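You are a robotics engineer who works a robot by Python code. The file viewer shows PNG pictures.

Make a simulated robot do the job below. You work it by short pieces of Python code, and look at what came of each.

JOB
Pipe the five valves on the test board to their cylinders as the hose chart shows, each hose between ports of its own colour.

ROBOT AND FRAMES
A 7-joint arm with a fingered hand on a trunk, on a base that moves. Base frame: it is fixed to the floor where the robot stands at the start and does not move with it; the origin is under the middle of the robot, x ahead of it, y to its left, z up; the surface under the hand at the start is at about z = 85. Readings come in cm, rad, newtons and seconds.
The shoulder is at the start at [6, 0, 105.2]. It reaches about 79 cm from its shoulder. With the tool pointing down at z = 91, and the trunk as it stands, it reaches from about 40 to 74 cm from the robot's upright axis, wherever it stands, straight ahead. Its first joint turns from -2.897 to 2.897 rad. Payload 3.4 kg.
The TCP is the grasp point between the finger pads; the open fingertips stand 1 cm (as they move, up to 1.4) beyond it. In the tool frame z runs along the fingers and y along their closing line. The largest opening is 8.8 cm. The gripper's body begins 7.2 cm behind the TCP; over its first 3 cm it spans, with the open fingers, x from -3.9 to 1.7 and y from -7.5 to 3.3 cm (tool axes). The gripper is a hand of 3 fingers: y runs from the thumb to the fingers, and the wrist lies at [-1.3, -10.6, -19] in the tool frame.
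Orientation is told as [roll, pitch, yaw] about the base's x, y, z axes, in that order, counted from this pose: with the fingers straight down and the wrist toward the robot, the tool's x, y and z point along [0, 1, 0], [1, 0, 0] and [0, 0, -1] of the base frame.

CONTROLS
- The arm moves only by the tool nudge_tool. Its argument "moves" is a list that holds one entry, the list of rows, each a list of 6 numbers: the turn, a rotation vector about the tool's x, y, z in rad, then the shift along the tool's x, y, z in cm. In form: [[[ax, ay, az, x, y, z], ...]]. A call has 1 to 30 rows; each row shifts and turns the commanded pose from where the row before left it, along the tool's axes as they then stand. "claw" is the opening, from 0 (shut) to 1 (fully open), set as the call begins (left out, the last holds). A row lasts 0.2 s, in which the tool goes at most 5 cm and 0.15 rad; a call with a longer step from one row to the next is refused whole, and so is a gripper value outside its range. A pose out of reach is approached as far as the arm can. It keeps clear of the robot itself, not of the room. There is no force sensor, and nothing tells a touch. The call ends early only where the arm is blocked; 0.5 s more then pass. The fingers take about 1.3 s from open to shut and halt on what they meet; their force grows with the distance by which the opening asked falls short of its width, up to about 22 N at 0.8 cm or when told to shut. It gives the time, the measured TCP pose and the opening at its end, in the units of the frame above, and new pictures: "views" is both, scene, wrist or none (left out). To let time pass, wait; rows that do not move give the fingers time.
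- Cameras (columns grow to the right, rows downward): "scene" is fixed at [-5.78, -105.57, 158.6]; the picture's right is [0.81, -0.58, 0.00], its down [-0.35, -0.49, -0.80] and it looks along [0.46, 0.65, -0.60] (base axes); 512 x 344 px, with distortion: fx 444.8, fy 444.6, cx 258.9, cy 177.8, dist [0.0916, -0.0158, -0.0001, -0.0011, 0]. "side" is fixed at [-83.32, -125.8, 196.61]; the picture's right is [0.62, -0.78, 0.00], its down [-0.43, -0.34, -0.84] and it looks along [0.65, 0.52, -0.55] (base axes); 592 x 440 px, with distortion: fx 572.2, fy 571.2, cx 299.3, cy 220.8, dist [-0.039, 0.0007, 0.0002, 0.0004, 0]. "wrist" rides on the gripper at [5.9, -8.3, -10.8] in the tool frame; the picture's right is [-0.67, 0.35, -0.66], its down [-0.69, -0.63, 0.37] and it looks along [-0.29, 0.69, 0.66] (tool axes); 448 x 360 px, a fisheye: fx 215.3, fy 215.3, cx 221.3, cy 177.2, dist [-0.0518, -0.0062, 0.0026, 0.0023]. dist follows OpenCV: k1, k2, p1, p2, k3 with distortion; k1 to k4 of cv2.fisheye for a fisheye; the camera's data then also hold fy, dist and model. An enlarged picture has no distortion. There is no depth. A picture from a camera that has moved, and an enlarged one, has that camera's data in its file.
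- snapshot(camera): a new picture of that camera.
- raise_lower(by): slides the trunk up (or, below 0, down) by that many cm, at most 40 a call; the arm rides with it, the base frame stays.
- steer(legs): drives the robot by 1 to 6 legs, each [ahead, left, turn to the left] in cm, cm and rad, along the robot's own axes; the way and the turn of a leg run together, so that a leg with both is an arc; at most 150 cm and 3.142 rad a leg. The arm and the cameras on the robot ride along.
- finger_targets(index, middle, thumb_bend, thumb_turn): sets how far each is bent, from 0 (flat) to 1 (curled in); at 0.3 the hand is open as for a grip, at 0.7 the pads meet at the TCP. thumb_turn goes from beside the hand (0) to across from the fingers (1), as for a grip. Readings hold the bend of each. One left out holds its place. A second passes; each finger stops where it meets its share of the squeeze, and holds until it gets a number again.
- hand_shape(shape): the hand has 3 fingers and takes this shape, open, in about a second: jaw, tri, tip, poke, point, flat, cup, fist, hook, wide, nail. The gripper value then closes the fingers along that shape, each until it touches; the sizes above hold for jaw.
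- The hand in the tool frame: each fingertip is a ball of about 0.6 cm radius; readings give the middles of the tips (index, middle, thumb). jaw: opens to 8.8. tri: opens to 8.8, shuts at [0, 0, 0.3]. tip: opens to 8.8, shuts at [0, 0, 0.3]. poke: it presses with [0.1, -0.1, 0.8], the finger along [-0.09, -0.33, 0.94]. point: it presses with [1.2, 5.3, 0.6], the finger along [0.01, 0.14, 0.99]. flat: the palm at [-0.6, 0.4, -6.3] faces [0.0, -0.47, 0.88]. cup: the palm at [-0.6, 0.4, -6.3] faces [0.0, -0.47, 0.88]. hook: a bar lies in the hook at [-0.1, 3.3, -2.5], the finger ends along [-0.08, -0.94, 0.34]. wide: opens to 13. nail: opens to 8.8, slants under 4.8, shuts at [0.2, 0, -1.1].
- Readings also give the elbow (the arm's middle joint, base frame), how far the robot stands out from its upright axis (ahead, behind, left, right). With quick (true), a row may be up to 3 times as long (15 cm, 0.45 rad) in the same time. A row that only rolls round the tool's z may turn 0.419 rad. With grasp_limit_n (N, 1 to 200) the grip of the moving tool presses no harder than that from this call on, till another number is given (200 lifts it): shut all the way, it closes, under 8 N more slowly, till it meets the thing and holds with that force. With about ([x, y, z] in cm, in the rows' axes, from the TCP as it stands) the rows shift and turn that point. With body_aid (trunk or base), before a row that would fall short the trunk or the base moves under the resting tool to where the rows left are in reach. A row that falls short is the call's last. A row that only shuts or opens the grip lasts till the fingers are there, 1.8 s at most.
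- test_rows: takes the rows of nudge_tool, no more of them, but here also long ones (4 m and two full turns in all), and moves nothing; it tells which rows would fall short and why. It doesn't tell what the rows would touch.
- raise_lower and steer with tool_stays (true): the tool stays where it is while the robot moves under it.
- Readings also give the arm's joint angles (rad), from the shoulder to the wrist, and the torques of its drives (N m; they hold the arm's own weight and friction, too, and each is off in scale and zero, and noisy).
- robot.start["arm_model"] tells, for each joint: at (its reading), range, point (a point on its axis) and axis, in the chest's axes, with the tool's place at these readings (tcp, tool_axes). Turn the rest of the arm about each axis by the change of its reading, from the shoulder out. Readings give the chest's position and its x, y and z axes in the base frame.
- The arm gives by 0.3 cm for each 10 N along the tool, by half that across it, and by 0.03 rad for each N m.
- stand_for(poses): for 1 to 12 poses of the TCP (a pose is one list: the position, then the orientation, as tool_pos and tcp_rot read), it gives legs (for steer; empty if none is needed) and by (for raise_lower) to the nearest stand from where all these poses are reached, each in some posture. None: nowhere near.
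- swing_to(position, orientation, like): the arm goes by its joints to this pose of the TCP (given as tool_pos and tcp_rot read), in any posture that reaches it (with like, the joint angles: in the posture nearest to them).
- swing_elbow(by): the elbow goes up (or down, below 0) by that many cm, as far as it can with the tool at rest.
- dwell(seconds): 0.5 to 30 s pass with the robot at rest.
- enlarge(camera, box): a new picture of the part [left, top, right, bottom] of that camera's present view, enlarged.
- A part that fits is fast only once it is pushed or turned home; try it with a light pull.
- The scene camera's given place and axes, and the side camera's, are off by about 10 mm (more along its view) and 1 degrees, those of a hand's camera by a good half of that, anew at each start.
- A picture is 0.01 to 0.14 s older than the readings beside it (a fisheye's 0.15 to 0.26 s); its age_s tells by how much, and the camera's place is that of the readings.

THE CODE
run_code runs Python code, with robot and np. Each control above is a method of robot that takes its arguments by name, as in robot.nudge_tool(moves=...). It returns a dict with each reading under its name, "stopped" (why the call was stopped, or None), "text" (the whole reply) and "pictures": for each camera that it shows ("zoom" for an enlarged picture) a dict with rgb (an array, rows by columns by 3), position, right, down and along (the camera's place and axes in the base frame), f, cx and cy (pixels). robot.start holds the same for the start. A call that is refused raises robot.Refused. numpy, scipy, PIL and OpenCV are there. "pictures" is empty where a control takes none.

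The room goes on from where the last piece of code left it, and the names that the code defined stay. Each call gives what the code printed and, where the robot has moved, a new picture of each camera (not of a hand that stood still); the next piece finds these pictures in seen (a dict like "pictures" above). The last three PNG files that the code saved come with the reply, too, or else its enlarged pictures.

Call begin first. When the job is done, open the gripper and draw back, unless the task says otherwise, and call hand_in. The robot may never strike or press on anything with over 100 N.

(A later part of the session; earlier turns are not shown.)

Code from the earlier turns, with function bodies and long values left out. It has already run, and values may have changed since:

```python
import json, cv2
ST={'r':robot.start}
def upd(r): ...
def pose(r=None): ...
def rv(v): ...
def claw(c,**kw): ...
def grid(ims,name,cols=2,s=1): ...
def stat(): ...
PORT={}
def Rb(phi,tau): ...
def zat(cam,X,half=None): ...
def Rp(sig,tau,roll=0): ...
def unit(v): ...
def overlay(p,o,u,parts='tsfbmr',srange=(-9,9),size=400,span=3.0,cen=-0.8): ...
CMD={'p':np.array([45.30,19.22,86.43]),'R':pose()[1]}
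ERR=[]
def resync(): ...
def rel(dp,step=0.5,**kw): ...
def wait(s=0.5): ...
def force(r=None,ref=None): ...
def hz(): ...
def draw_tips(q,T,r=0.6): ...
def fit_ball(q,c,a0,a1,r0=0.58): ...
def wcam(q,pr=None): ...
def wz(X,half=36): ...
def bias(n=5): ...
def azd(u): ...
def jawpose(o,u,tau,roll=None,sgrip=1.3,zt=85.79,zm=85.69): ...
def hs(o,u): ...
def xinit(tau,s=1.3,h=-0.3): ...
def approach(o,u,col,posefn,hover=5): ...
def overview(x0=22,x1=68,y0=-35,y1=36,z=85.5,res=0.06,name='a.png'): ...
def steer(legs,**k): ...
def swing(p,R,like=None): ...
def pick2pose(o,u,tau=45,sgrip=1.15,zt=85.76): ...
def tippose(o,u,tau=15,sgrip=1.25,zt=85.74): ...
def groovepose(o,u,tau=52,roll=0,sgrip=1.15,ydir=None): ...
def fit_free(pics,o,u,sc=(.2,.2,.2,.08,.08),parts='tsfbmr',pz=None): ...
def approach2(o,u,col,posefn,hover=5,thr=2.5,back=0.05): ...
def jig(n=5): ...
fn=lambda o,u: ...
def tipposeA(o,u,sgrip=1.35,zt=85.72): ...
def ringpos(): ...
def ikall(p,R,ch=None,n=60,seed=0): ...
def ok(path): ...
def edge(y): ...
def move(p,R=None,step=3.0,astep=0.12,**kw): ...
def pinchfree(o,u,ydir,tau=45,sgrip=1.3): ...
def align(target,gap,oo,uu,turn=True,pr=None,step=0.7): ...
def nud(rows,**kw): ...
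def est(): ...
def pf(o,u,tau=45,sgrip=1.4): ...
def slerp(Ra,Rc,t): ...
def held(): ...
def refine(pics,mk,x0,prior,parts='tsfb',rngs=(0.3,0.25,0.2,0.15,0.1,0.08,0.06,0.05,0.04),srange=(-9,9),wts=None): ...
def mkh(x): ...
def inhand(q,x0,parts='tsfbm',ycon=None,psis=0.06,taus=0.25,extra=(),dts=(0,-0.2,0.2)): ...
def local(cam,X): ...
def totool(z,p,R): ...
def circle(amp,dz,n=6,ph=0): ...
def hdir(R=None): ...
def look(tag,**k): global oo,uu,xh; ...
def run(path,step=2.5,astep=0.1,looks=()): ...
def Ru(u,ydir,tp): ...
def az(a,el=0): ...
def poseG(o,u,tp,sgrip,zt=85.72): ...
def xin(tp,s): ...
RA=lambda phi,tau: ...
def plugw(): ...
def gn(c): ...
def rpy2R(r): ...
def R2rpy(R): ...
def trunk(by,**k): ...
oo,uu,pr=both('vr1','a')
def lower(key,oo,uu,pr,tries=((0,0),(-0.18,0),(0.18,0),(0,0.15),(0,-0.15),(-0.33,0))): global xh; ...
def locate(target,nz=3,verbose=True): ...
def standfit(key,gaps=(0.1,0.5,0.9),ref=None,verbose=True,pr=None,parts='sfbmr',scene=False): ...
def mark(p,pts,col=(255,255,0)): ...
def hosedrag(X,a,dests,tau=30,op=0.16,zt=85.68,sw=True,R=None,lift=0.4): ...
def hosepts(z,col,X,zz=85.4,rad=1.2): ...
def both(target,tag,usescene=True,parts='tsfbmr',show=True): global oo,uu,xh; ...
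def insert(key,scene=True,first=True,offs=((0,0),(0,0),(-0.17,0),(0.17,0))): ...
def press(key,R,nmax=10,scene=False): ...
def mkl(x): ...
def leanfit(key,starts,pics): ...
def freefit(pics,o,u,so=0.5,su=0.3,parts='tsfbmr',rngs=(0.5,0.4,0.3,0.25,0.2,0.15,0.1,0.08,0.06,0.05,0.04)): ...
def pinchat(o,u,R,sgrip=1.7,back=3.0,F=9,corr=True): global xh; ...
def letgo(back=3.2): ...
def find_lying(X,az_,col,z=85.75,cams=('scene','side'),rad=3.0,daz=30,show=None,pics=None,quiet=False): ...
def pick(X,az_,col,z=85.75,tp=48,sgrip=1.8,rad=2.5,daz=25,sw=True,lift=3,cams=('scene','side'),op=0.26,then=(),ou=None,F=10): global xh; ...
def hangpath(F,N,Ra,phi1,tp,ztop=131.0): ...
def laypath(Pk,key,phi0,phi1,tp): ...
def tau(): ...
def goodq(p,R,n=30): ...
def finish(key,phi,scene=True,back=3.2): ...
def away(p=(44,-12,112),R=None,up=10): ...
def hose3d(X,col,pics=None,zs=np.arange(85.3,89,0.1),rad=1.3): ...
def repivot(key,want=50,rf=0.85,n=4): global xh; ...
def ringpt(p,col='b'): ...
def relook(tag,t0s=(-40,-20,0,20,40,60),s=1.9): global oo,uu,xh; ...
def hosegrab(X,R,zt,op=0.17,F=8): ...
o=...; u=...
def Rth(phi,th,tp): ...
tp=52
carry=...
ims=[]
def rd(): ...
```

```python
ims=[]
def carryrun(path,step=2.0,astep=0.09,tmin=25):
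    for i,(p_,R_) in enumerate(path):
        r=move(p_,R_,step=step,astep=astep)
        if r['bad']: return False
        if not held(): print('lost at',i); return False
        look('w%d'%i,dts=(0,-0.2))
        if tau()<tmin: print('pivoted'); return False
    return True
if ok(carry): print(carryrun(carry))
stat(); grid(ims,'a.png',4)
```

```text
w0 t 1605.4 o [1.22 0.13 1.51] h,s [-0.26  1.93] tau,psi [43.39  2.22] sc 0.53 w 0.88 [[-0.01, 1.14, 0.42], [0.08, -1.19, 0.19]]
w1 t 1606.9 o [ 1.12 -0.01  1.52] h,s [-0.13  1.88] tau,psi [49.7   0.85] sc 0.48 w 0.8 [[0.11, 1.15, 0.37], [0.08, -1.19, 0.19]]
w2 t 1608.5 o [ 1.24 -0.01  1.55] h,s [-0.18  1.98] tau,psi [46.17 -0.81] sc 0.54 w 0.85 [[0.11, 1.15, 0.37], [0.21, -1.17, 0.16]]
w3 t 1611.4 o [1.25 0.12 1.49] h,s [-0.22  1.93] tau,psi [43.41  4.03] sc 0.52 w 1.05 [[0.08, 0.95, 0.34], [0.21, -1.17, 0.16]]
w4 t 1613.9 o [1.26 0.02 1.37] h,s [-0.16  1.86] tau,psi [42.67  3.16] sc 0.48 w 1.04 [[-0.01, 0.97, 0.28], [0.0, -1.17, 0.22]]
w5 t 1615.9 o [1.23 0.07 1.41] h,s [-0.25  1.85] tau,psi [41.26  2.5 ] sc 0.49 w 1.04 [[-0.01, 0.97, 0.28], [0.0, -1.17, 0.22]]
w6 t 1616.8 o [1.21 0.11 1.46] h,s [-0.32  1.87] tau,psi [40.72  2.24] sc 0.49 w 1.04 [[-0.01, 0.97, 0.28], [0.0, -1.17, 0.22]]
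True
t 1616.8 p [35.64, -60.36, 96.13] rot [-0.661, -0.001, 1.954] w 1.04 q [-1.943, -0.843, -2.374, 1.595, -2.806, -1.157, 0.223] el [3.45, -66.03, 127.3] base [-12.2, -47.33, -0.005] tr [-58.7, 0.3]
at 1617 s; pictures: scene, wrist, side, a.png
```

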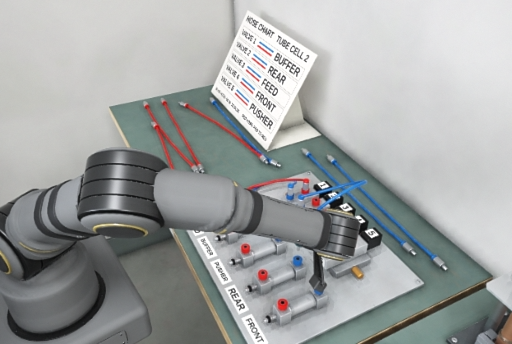

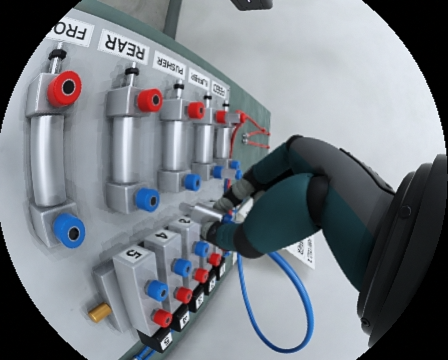

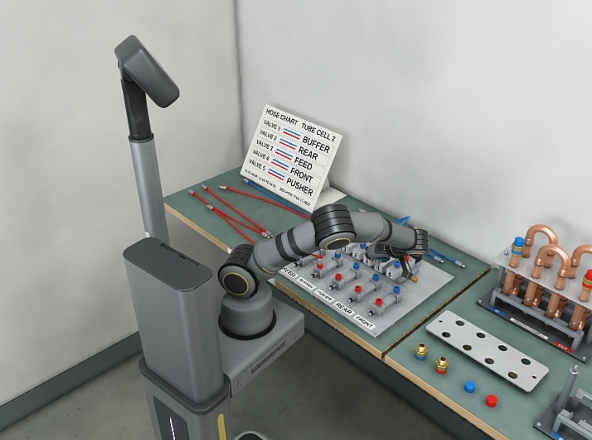

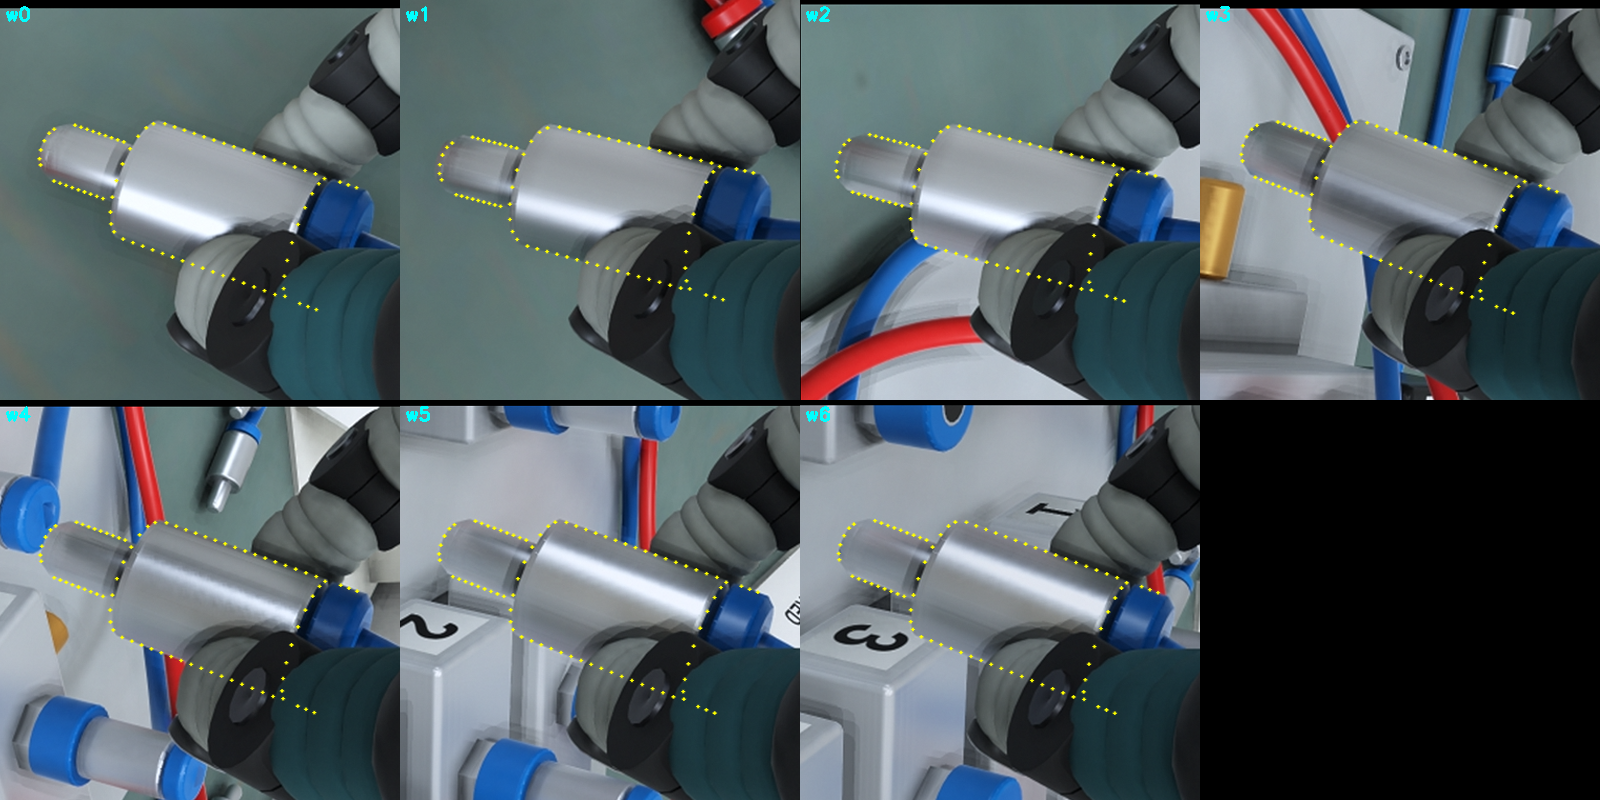

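```python
ims=[]
K=PORT['cb4']
path=[(K+[0,0,5.8],Rb(-18,42))]
if ok(path+[(K+[0,0,2.5],Rb(-18,38))]):
    if carryrun(path):
        wait(); look('hover',dts=(0,))
        d=insert('cb4',scene=True); print('depth',d)
stat(); grid(ims,'a.png',4)
```

```text
w0 t 1620.1 o [1.39 0.15 1.2 ] h,s [-0.29  1.81] tau,psi [31.56  3.08] sc 0.53 w 0.86 [[0.02, 1.06, 0.42], [-0.01, -1.02, 0.22]]
hover t 1621.4 o [1.49 0.04 1.04] h,s [-0.25  1.8 ] tau,psi [26.87  0.58] sc 0.53 w 0.86 [[0.06, 1.11, 0.38], [-0.01, -1.02, 0.22]]
  locate ['cb4', 'cb5', 'cb3', 'cr4'] d [0.16 0.12 0.05] res 0.3
  tip-port [-0.28  0.27  2.85] axis [-0.24  0.09 -0.97]
  a h,s [-0.36  1.86] tau,psi [20.8  3. ] sc 0.38 tip-port [-0.17  0.29  0.7 ] axis [-0.08  0.08 -0.99] n 1 1 w 0.87
  tip-port [-0.17  0.29  0.7 ] axis [-0.08  0.08 -0.99]
  b h,s [-0.36  1.87] tau,psi [22.2 -3.4] sc 0.35 tip-port [-0.13 -0.43  1.08] axis [-0.02 -0.12 -0.99] n 2 1 w 0.87
  try0 h,s [-0.37  1.86] tau,psi [26.3  0.6] sc 0.39 tip-port [ 0.1  -0.42  0.43] axis [ 0.06 -0.08 -1.  ] n 2 1 w 0.95
   F [-0.4 -0.   0.2]
  try1 h,s [-0.32  1.85] tau,psi [26.1  0.3] sc 0.40 tip-port [-0.05  0.03  0.59] axis [ 0.05 -0.08 -1.  ] n 1 1 w 0.95
   F [-1.5 -0.1  0.5]
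  try2 h,s [-0.35  1.87] tau,psi [27.4  3.8] sc 0.42 tip-port [0.02 0.07 0.62] axis [ 0.09 -0.03 -1.  ] n 1 1 w 1.09
   F [ 0.9  0.3 -0. ]
  try3 h,s [-0.39  1.83] tau,psi [27.3 -4. ] sc 0.41 tip-port [-0.01 -0.34  0.61] axis [ 0.04 -0.15 -0.99] n 1 1 w 0.87
   F [ 1.  -0.4 -0.3]
depth 0
t 1645.0 p [34.93, -60.15, 94.74] rot [-1.183, 0.065, 1.266] w 0.89 q [-1.211, -1.44, -1.899, 2.337, -2.749, 0.044, -0.326] el [-12.75, -72.84, 114.31] base [-12.2, -47.33, -0.005] tr [-59.2, -0.3]
at 1645 s; pictures: scene, wrist, side, a.png
```

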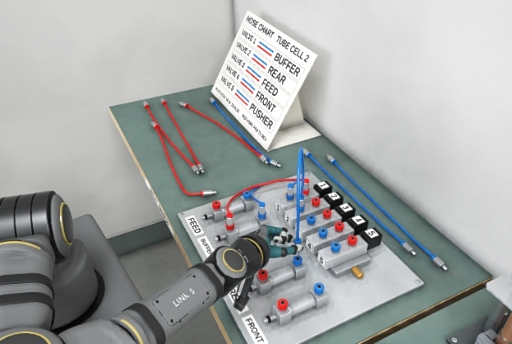

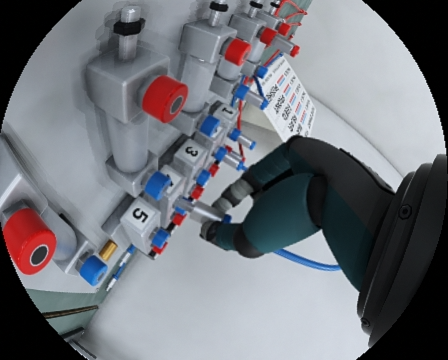

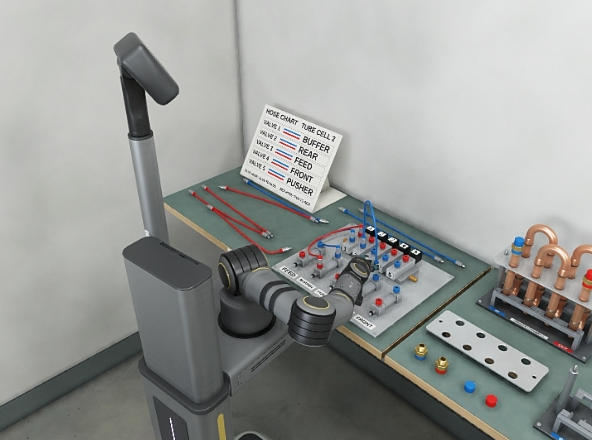

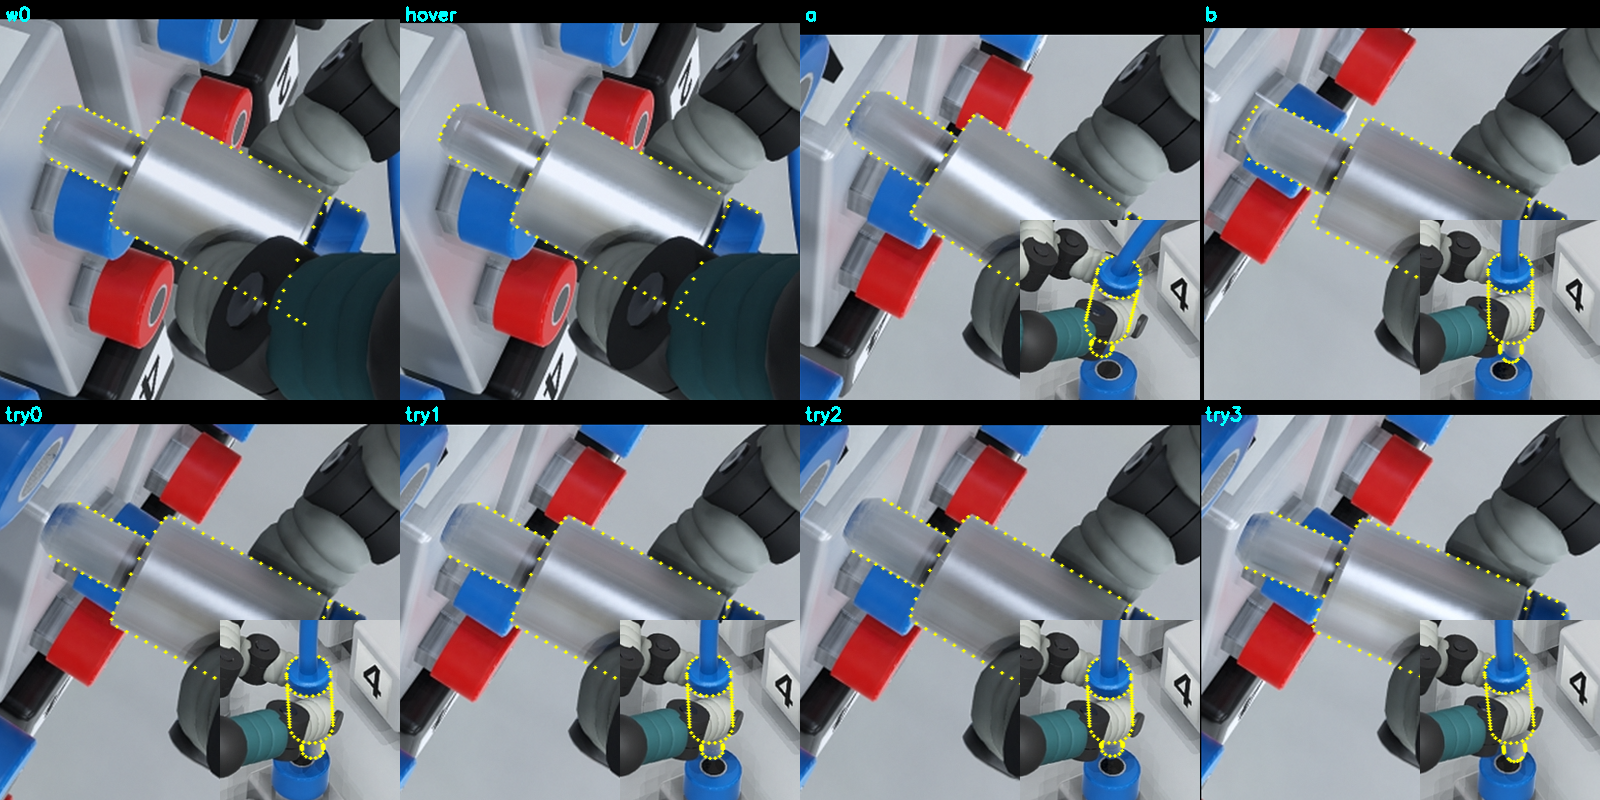

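```python
ims=[]
print(CMD['p'],pose()[0],np.array(ERR[-8:]).round(3))
rel([0,0,1.0])
r=upd(robot.swing_elbow(by=14)); print(r['stopped']); stat(); print(CMD['p'])
r=rel([0,0,0.1]); r=rel([0,0,-0.1]); print(np.array(ERR[-2:]).round(3))
look('e',dts=(0,)); grid(ims,'a.png',4)
```

```text
[ 35.09 -59.58  93.54] [ 34.93 -60.15  94.74] [[-0.28 -0.51  1.41  0.    0.02  0.01]
 [-0.08 -0.57  1.38  0.    0.02  0.01]
 [-0.23 -0.54  1.4  -0.    0.02  0.01]
 [-0.15 -0.66  1.34  0.    0.02  0.01]
 [-0.2  -0.55  1.41 -0.    0.02  0.01]
 [-0.3  -0.52  1.3   0.    0.02  0.01]
 [-0.2  -0.62  1.21  0.    0.02  0.01]
 [-0.17 -0.57  1.21  0.    0.02  0.01]]
None
t 1647.5 p [34.91, -60.13, 96.04] rot [-1.183, 0.065, 1.266] w 0.86 q [-1.204, -1.396, -1.866, 2.349, -2.717, 0.037, -0.307] el [-12.57, -72.72, 115.53] base [-12.2, -47.33, -0.005] tr [-59.2, -0.3]
[ 35.09 -59.58  94.54]
[[-0.15 -0.51  1.25  0.    0.02  0.01]
 [-0.1  -0.59  1.33 -0.    0.02  0.01]]
e t 1649.8 o [1.51 0.21 1.34] h,s [-0.58  1.93] tau,psi [24.72 -0.35] sc 0.58 w 0.86 [[0.1, 1.1, 0.38], [0.18, -1.13, 0.23]]
at 1650 s; pictures: scene, wrist, side, a.png
```

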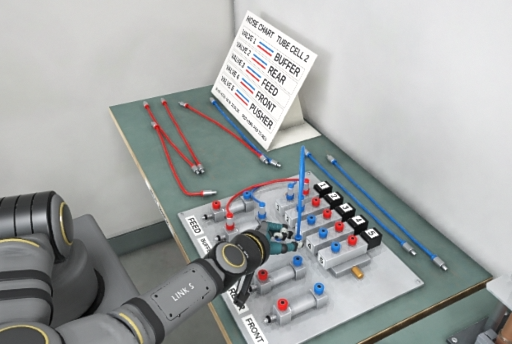

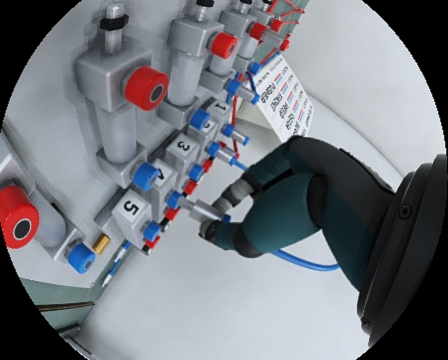

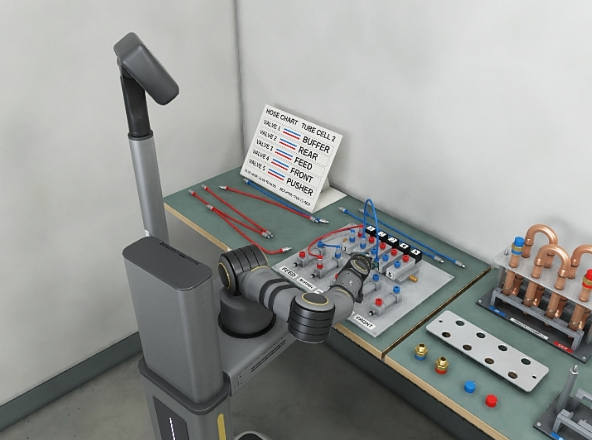

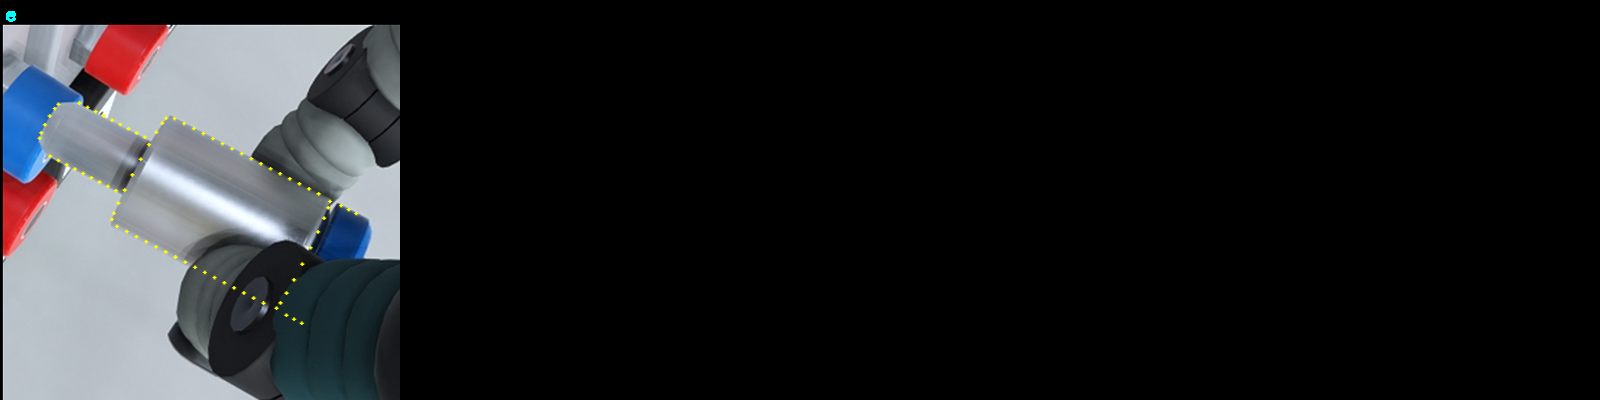

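```python
ims=[]
resync(); rel([0,0,-0.3]); rel([0,0,-0.3]); print(np.array(ERR).round(2))
_,_,pr=both('cb4','s',True)
d=insert('cb4',scene=True); print('depth',d); print(np.array(ERR[-3:]).round(2))
stat(); grid(ims,'a.png',4)
```

```text
[[-0.06  0.08  0.02  0.    0.    0.  ]
 [-0.21  0.11  0.04  0.   -0.    0.  ]]
  s h,s [-0.27  1.89] tau,psi [24.9  0. ] sc 0.41 tip-port [-0.09 -0.13  1.78] axis [ 0.03 -0.07 -1.  ] n 3 1 w 0.86
  locate ['cr4', 'cb4'] d [ 0.28 -0.02  0.01] res 0.0
  tip-port [-0.1  -0.13  1.79] axis [ 0.03 -0.08 -1.  ]
  a h,s [-0.37  1.92] tau,psi [27.   1.4] sc 0.38 tip-port [0.15 0.04 0.78] axis [ 0.04  0.   -1.  ] n 2 1 w 0.86
  try0 h,s [-0.45  1.88] tau,psi [34.5  6.1] sc 0.31 tip-port [ 0.46  0.12 -0.16] axis [ 0.19  0.04 -0.98] n 1 1 w 0.98
   F [-0.5 -0.3  1.8]
  try1 h,s [-0.46  1.73] tau,psi [33.   4.6] sc 0.32 tip-port [ 0.01 -0.01  0.03] axis [ 0.16  0.03 -0.99] n 2 1 w 0.86
   F [3.9 1.2 4.2]
  try2 h,s [-0.15  1.65] tau,psi [27.5 -4.1] sc 0.27 tip-port [-0.67 -0.37 -0.13] axis [ 0.02 -0.09 -1.  ] n 0 1 w 0.96
   F [-5.9 -0.6  5.5]
  try3 h,s [-0.33  1.81] tau,psi [35.1  6.4] sc 0.31 tip-port [ 0.79  0.48 -0.06] axis [ 0.2   0.04 -0.98] n 1 1 w 0.88
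   F [ 2.1 -0.3  2. ]
depth 0
[[-0.17  0.01  0.06 -0.01  0.    0.  ]
 [-0.12  0.01  0.13 -0.01  0.   -0.  ]
 [-0.13 -0.05  0.08 -0.01  0.   -0.  ]]
t 1669.2 p [35.1, -60.1, 94.09] rot [-1.137, 0.009, 1.266] w 0.9 q [-1.234, -1.435, -1.916, 2.302, -2.674, 0.003, -0.333] el [-11.92, -73.0, 114.35] base [-12.2, -47.33, -0.005] tr [-59.2, -0.3]
at 1669 s; pictures: scene, wrist, side, a.png
```

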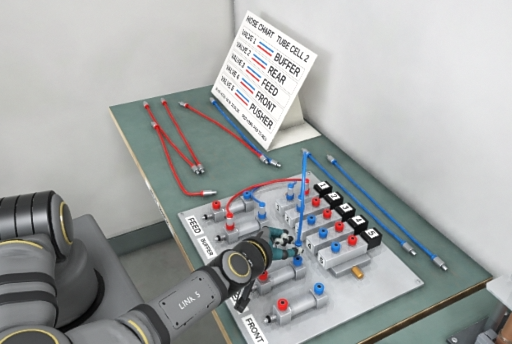

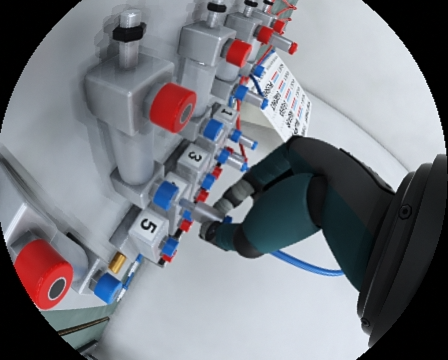

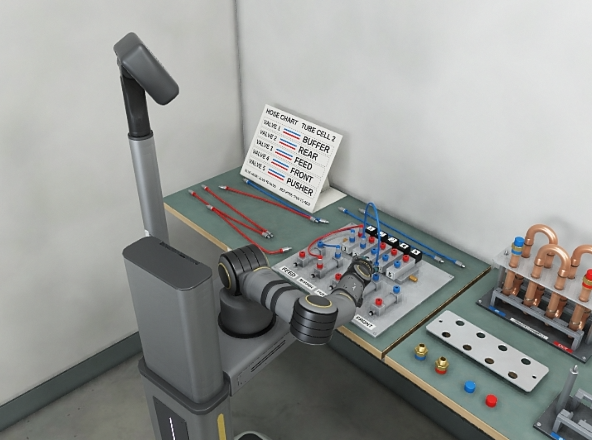

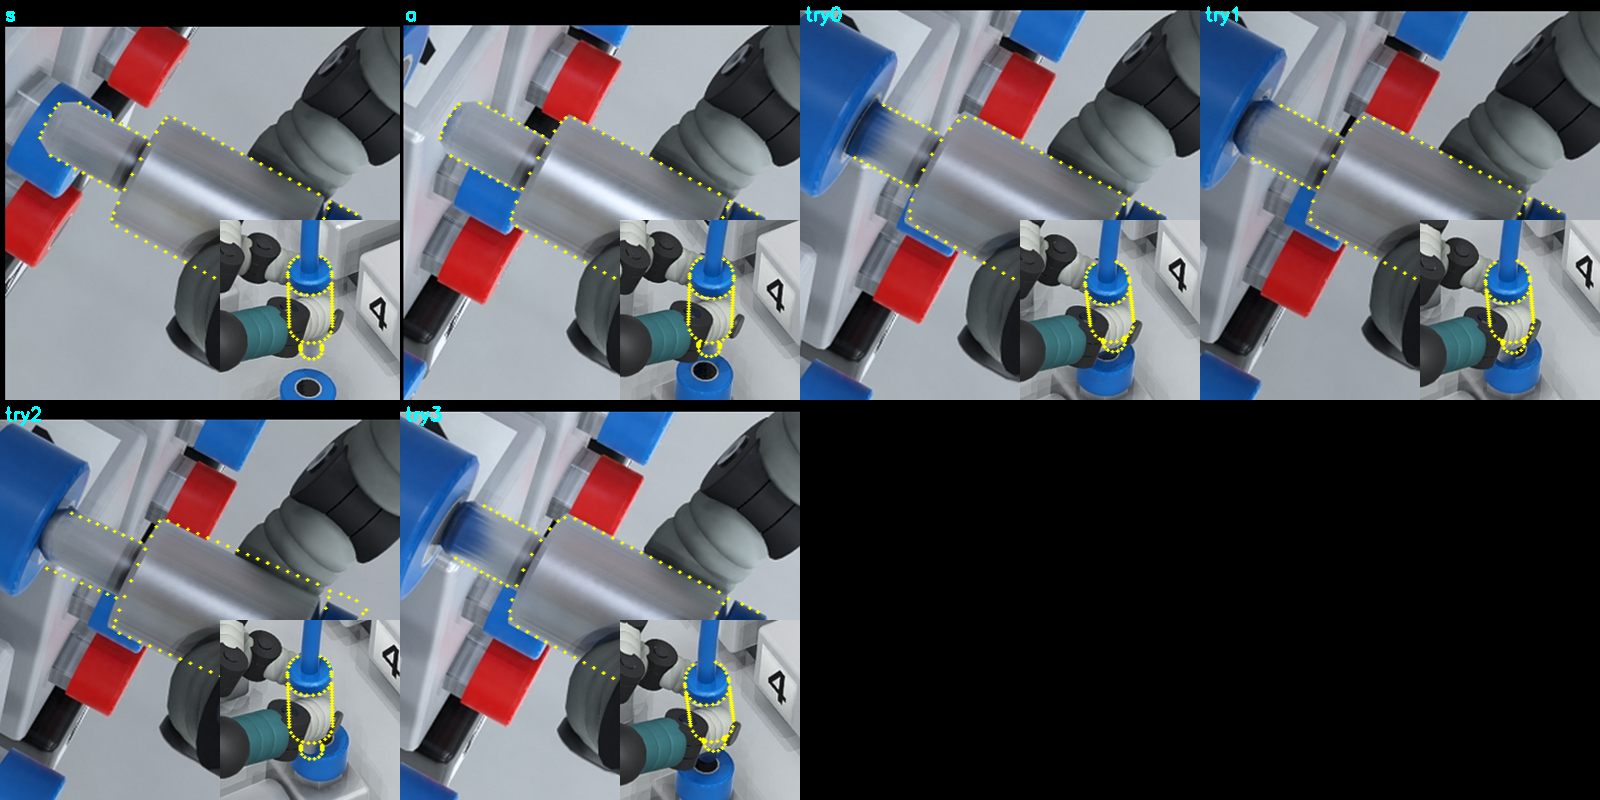

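```python
ims=[]
xh=xin(26,1.85); look('l',dts=(0,0.1),parts='tsfbm')
_,_,pr=both('cb4','s',True)
align('cb4',0.7,oo,uu,pr=pr,turn=False); wait(); _,_,pr=both('cb4','a',True)
p,R,_=pr; e=p+R@(oo+1.2*uu)-K; c=CMD['p']-e
move(c+[0,0,0.3],step=0.4); r0=move(c+[0,0,0.12],step=0.2); move(c+[0,0,-0.12],step=0.12); r=move(c+[0,0,-0.32],step=0.1); print(force(r,r0)); wait()
ims.append(wz(K+[0,0,0.8],half=30)); ims.append(zat('scene',K+[0,0,1],16))
grid(ims,'a.png',3)
```

```text
l t 1669.2 o [1.36 0.19 1.31] h,s [-0.51  1.82] tau,psi [28.39  2.53] sc 0.52 w 0.9 [[0.04, 1.04, 0.42], [0.15, -1.09, 0.2]]
  s h,s [-0.39  1.82] tau,psi [30.9  2.8] sc 0.31 tip-port [0.59 0.34 0.38] axis [ 0.11  0.01 -0.99] n 1 1 w 0.9
  tip-port [0.59 0.34 0.38] axis [ 0.11  0.01 -0.99]
  a h,s [-0.41  1.89] tau,psi [34.2  6.7] sc 0.32 tip-port [0.27 0.14 0.9 ] axis [ 0.19  0.05 -0.98] n 1 1 w 0.9
[1.21 0.97 3.7 ]
at 1674 s; pictures: scene, wrist, side, a.png
```

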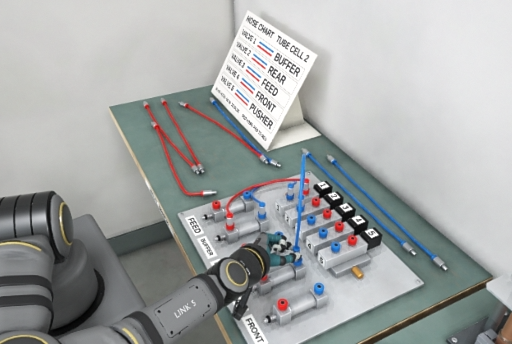

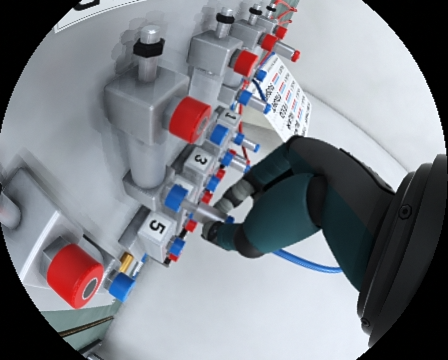

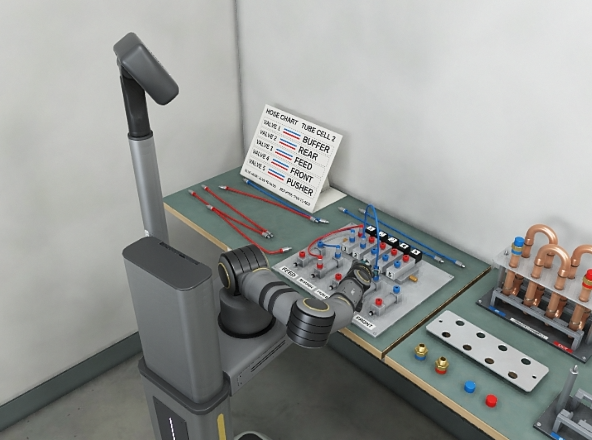

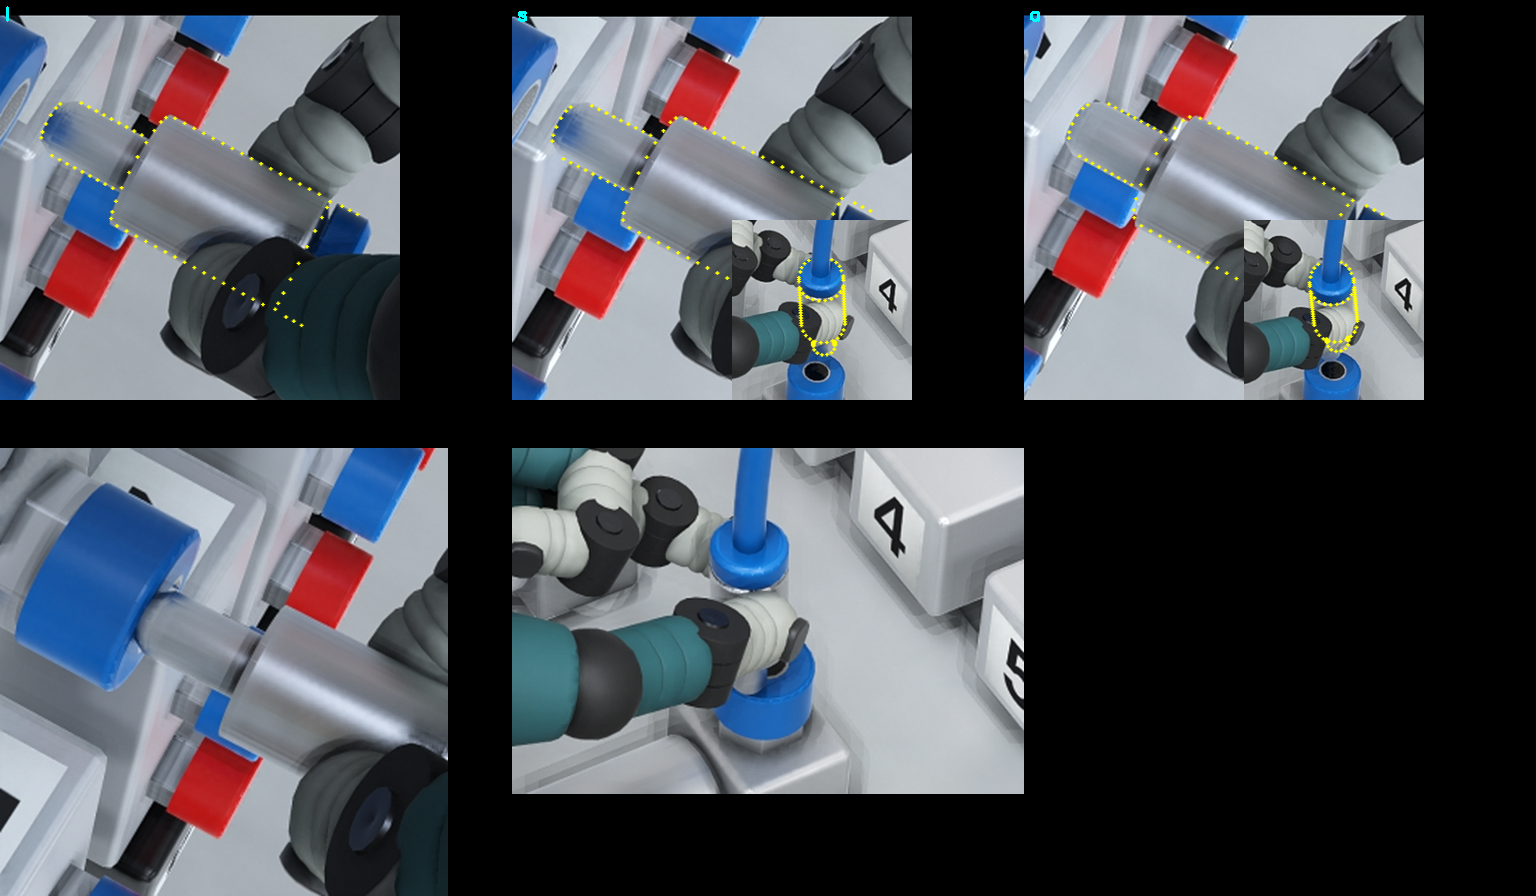

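```python
ims=[]
c=c+[0.42,0.13,0]
rel([0,0,0.55],step=0.3); move(c+[0,0,0.3],step=0.4); r0=move(c+[0,0,0.12],step=0.2); move(c+[0,0,-0.12],step=0.12); r=move(c+[0,0,-0.32],step=0.1); print(force(r,r0)); wait()
ims.append(wz(K+[0,0,0.8],half=30)); ims.append(zat('scene',K+[0,0,1],16))
grid(ims,'a.png',3)
```

```text
[-1.15 -0.23  5.09]
at 1679 s; pictures: scene, wrist, side, a.png
```

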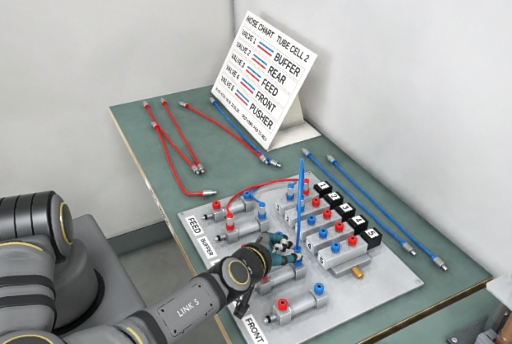

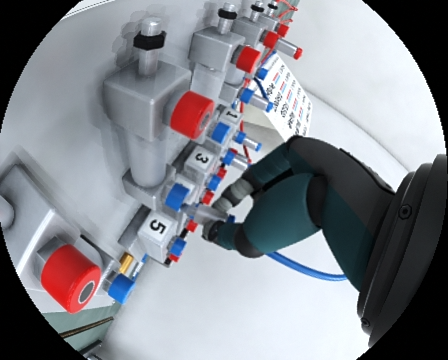

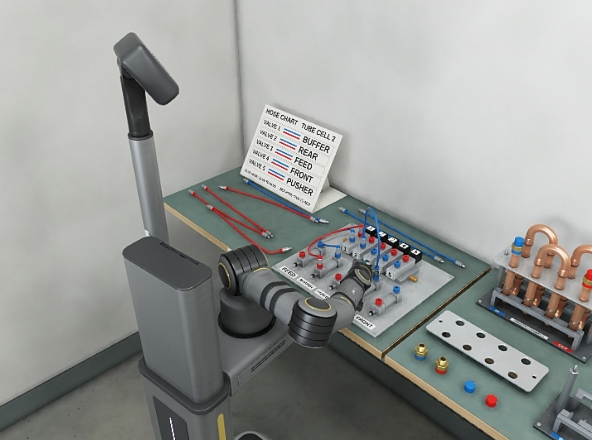

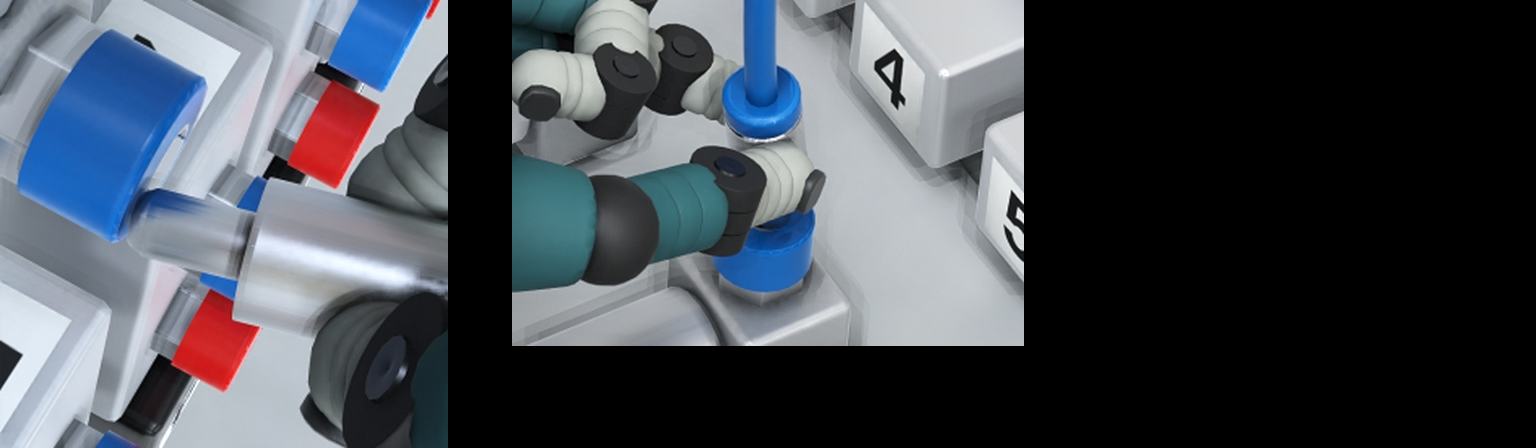

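```python
ims=[]
rel([0,0,1.6],step=0.5); wait()
relook('r',t0s=(25,35,45,55),s=1.7)
ims.append(zat('scene',K+[0,0,2],18)); print(np.array(ST['r']['fingertips']))
grid(ims,'a.png',3)
```

```text
r h,s [-0.57  1.89] tau,psi [34.72  1.88] sc 0.36 w 0.97 axis [ 0.17 -0.02 -0.98]
[[ 0.11  0.98  0.31]
 [-0.69 -0.03 -4.89]
 [ 0.05 -0.89  0.2 ]]
at 1684 s; pictures: scene, wrist, side, a.png
```

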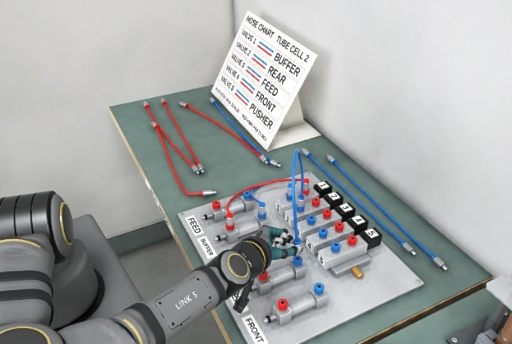

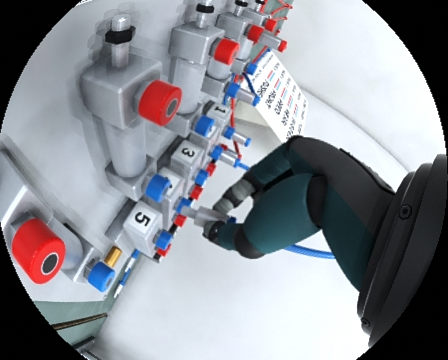

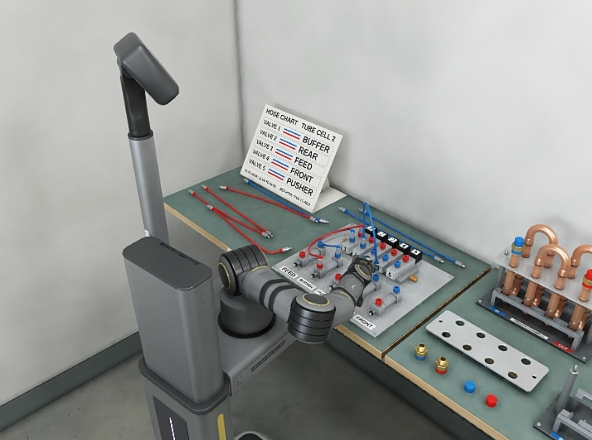

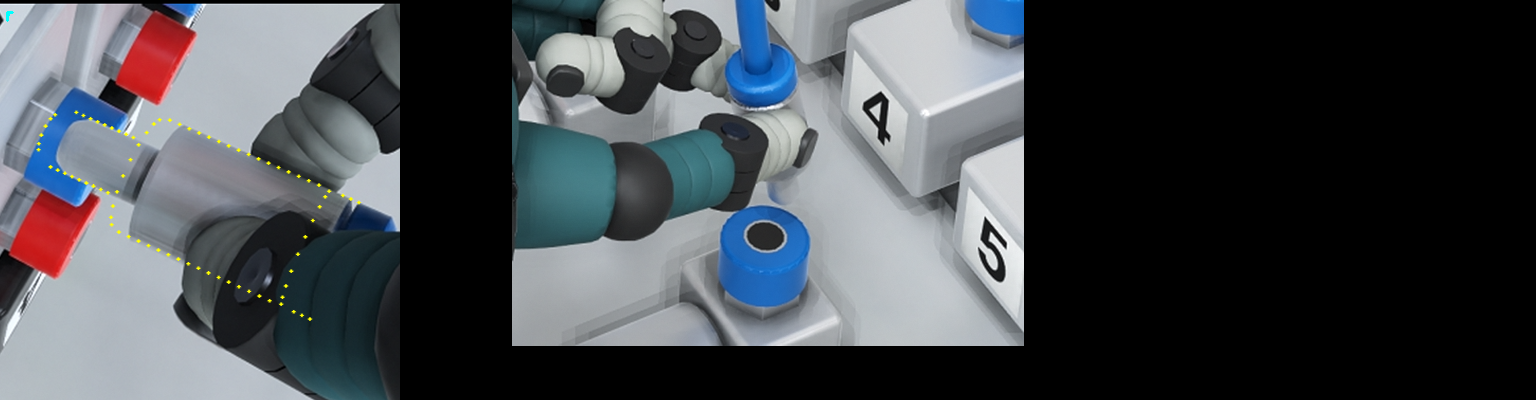

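```python
ims=[]
def fit2(key,tag,scene=True,parts='tsfbmr',dts=(0,)):
    "plug in the hand, relative to the port: wrist fit first, then both cameras in the room frame"
    global xh,oo,uu
    pr=locate(key,verbose=False); p,R,n=pr; q=hz()
    xh,oo,uu,s,im=inhand(q,xh,parts=parts,dts=dts); o,u=p+R@oo,R@uu; s2=0
    if scene:
        z,m=local('scene',PORT[key]+[0,0,1.5])
        if m:
            o,u,s2=freefit([wcam(q,(p,R)),z],o,u,so=0.3,su=0.05,parts=parts,rngs=(0.25,0.2,0.15,0.1,0.08,0.06,0.05,0.04))
            im[200:,200:]=overlay(z,o,u,size=200)
    cv2.putText(im,tag,(5,20),0,0.6,(0,255,255),2); ims.append(im); e=o+1.2*u-PORT[key]
    print(' ',tag,'h,s',np.array(hs(oo,uu)),'tau %.0f'%tau(),'sc %.2f %.2f'%(s,s2),'wrist tip',p+R@(oo+1.2*uu)-PORT[key],'both',e,'axis',u,'n',n)
    return e,u,pr
def plumb(key,e,u,pr,gap,turn=True):
    "turn about the tip till the plug is plumb, and set the tip gap over the hole"
    p=pr[0]; tipw=PORT[key]+e; dR=np.eye(3)
    if turn: a=np.cross(u,[0,0,-1.]); dR=rv(unit(a)*np.arcsin(np.linalg.norm(a)))
    pn=PORT[key]+[0,0,gap]-dR@(tipw-p); r=move(CMD['p']+pn-p,dR@CMD['R'],step=0.7,astep=0.06); wait(); return r
relook('r',t0s=(28,38,48),s=1.45)
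e,u,pr=fit2('cb4','a'); plumb('cb4',e,u,pr,0.9); e,u,pr=fit2('cb4','b')
grid(ims,'a.png',3); stat()
```

```text
r h,s [-0.56  1.55] tau,psi [34.17 -4.24] sc 0.54 w 0.97 axis [ 0.13 -0.12 -0.98]
  a h,s [-0.47  1.53] tau 35 sc 0.52 0.37 wrist tip [ 0.28 -0.37  1.62] both [ 0.05 -0.42  1.64] axis [ 0.16 -0.1  -0.98] n 1
  b h,s [-0.23  1.52] tau 35 sc 0.41 0.35 wrist tip [-0.13  0.01  0.92] both [-0.15  0.01  0.9 ] axis [-0.03  0.02 -1.  ] n 4
t 1686.4 p [35.1, -60.15, 94.09] rot [-0.951, -0.046, 1.263] w 0.96 q [-1.349, -1.157, -1.946, 2.241, -2.395, -0.14, -0.241] el [-8.62, -71.91, 121.12] base [-12.2, -47.33, -0.005] tr [-59.2, -0.3]
at 1686 s; pictures: scene, wrist, side, a.png
```

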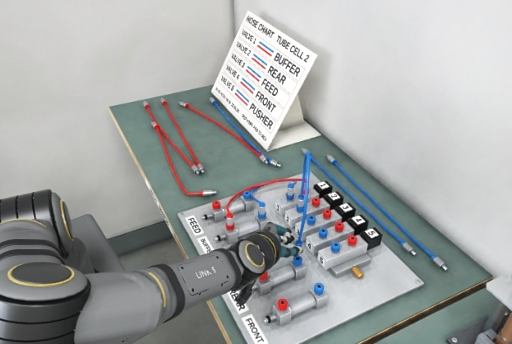

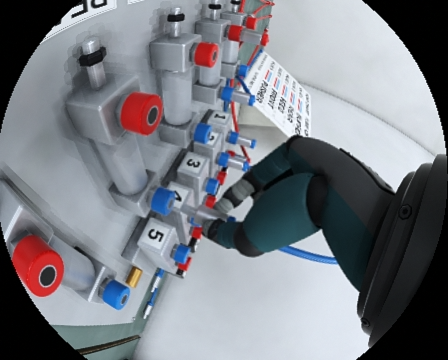

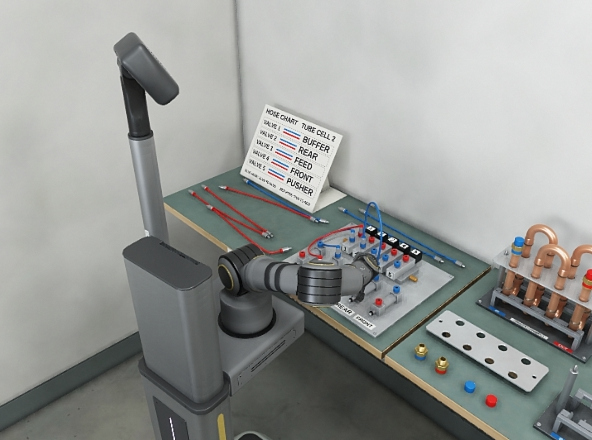

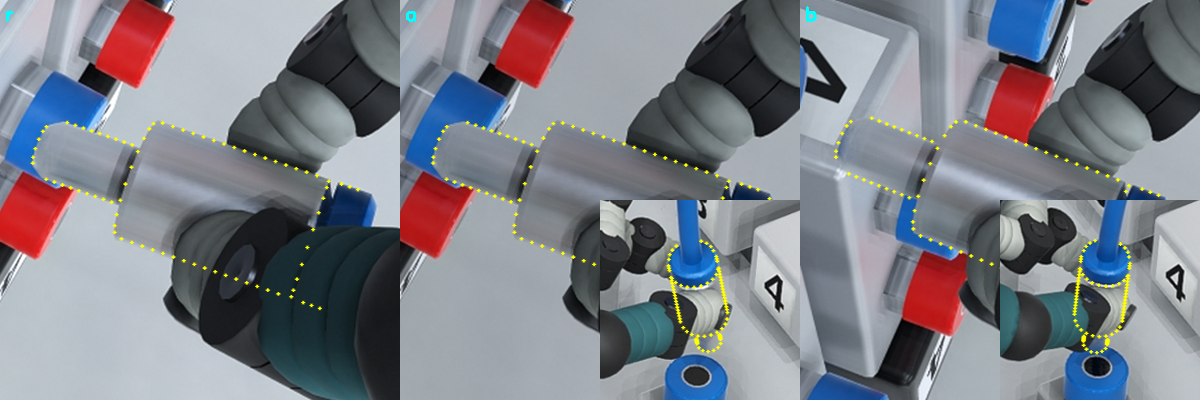

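```python
ims=[]
def enter(key,e):
    c=CMD['p']-e
    move(c+[0,0,0.35],step=0.4); r0=move(c+[0,0,0.15],step=0.2); log=[]
    for z in (-0.05,-0.2,-0.35,-0.5):
        r=move(c+[0,0,z],step=0.12); F=force(r,r0); log.append((z,round(float(F[2]),1)))
        if F[2]>2.8: break
    wait(); print('  enter',log); ims.append(wz(PORT[key]+[0,0,0.8],half=30)); return r0,F,z
r0,F,z=enter('cb4',e)
ims.append(zat('scene',K+[0,0,1],16))
x,im=standfit('cb4',[0.7,1.0,1.2],scene=True); ims.append(im); print(standfit.s)
grid(ims,'a.png',3)
```

```text
enter [(-0.05, -0.4), (-0.2, -0.0), (-0.35, 0.9), (-0.5, 3.1)]
  cb4 gap 0.89 lean(deg) x 3.5 y -1.4 off [ 0. -0.] score 0.36 n 3
0.36316624270498177
at 1693 s; pictures: scene, wrist, side, a.png
```

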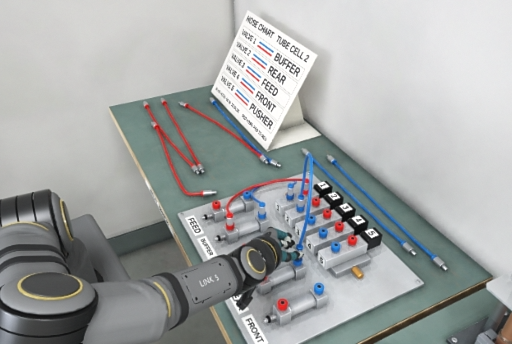

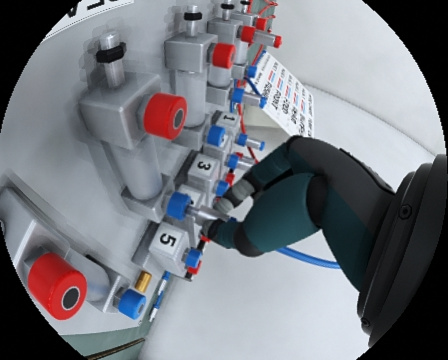

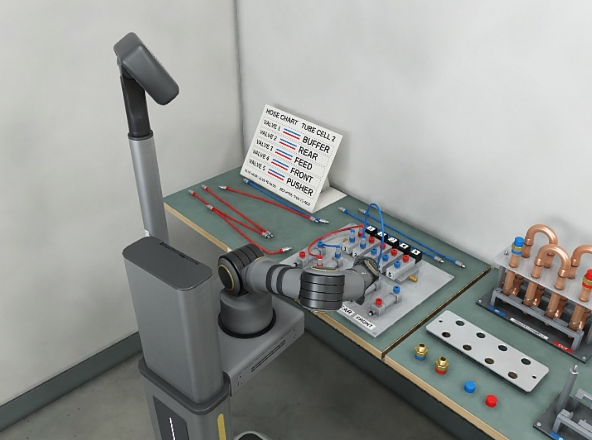

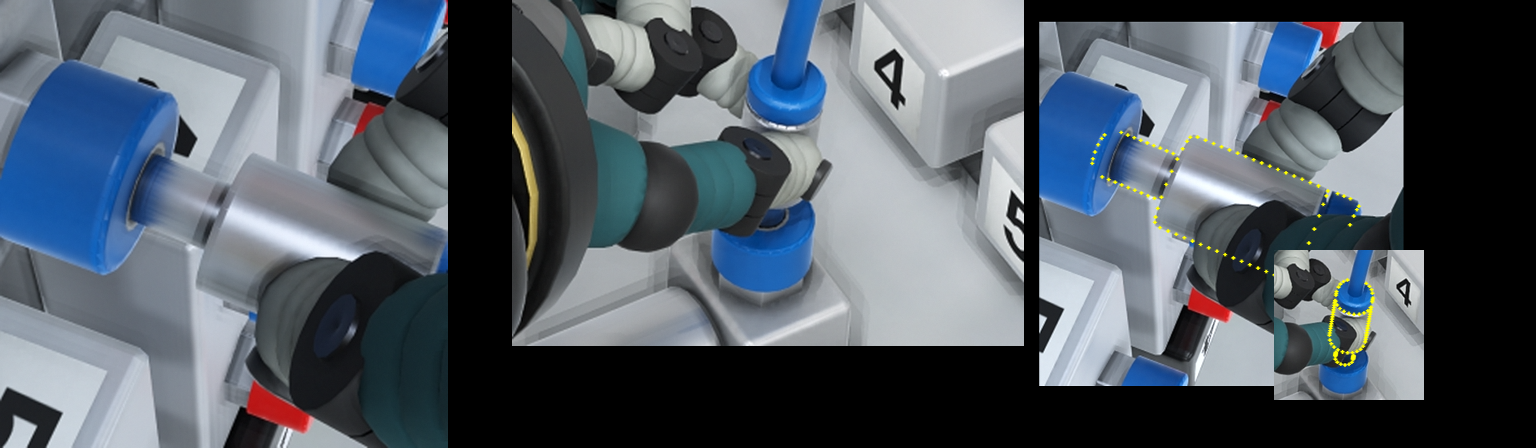

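```python
ims=[]
def deepen(key,x,r0,F,scene=True,goal=0.66,n=6):
    for i in range(n):
        c=-np.clip(x[1:3]*2.5*0.6,-0.15,0.15); rel(np.r_[c,0]); r=circle(0.09,0.17 if F[2]<5.5 else 0.07,ph=i); F=force(r,r0)
        x,im=standfit(key,[x[0]-0.1],scene=scene); print('   F',F.round(1),r['width'])
        if x[0]<goal or not held(): break
    ims.append(im); return x,F
x,F=deepen('cb4',x,r0,F)
ims.append(wz(K+[0,0,0.8],half=30)); ims.append(zat('scene',K+[0,0,4],40))
grid(ims,'a.png',3)
```

```text
cb4 gap 0.89 lean(deg) x 4.5 y -4.0 off [-0.01 -0.01] score 0.36 n 3
   F [-3.6 -1.3  3. ] 0.85
  cb4 gap 1.11 lean(deg) x -10.4 y -5.6 off [-0.   -0.03] score 0.14 n 2
   F [ 0.3  1.3 -1.4] 0.72
at 1699 s; pictures: scene, wrist, side, a.png
```

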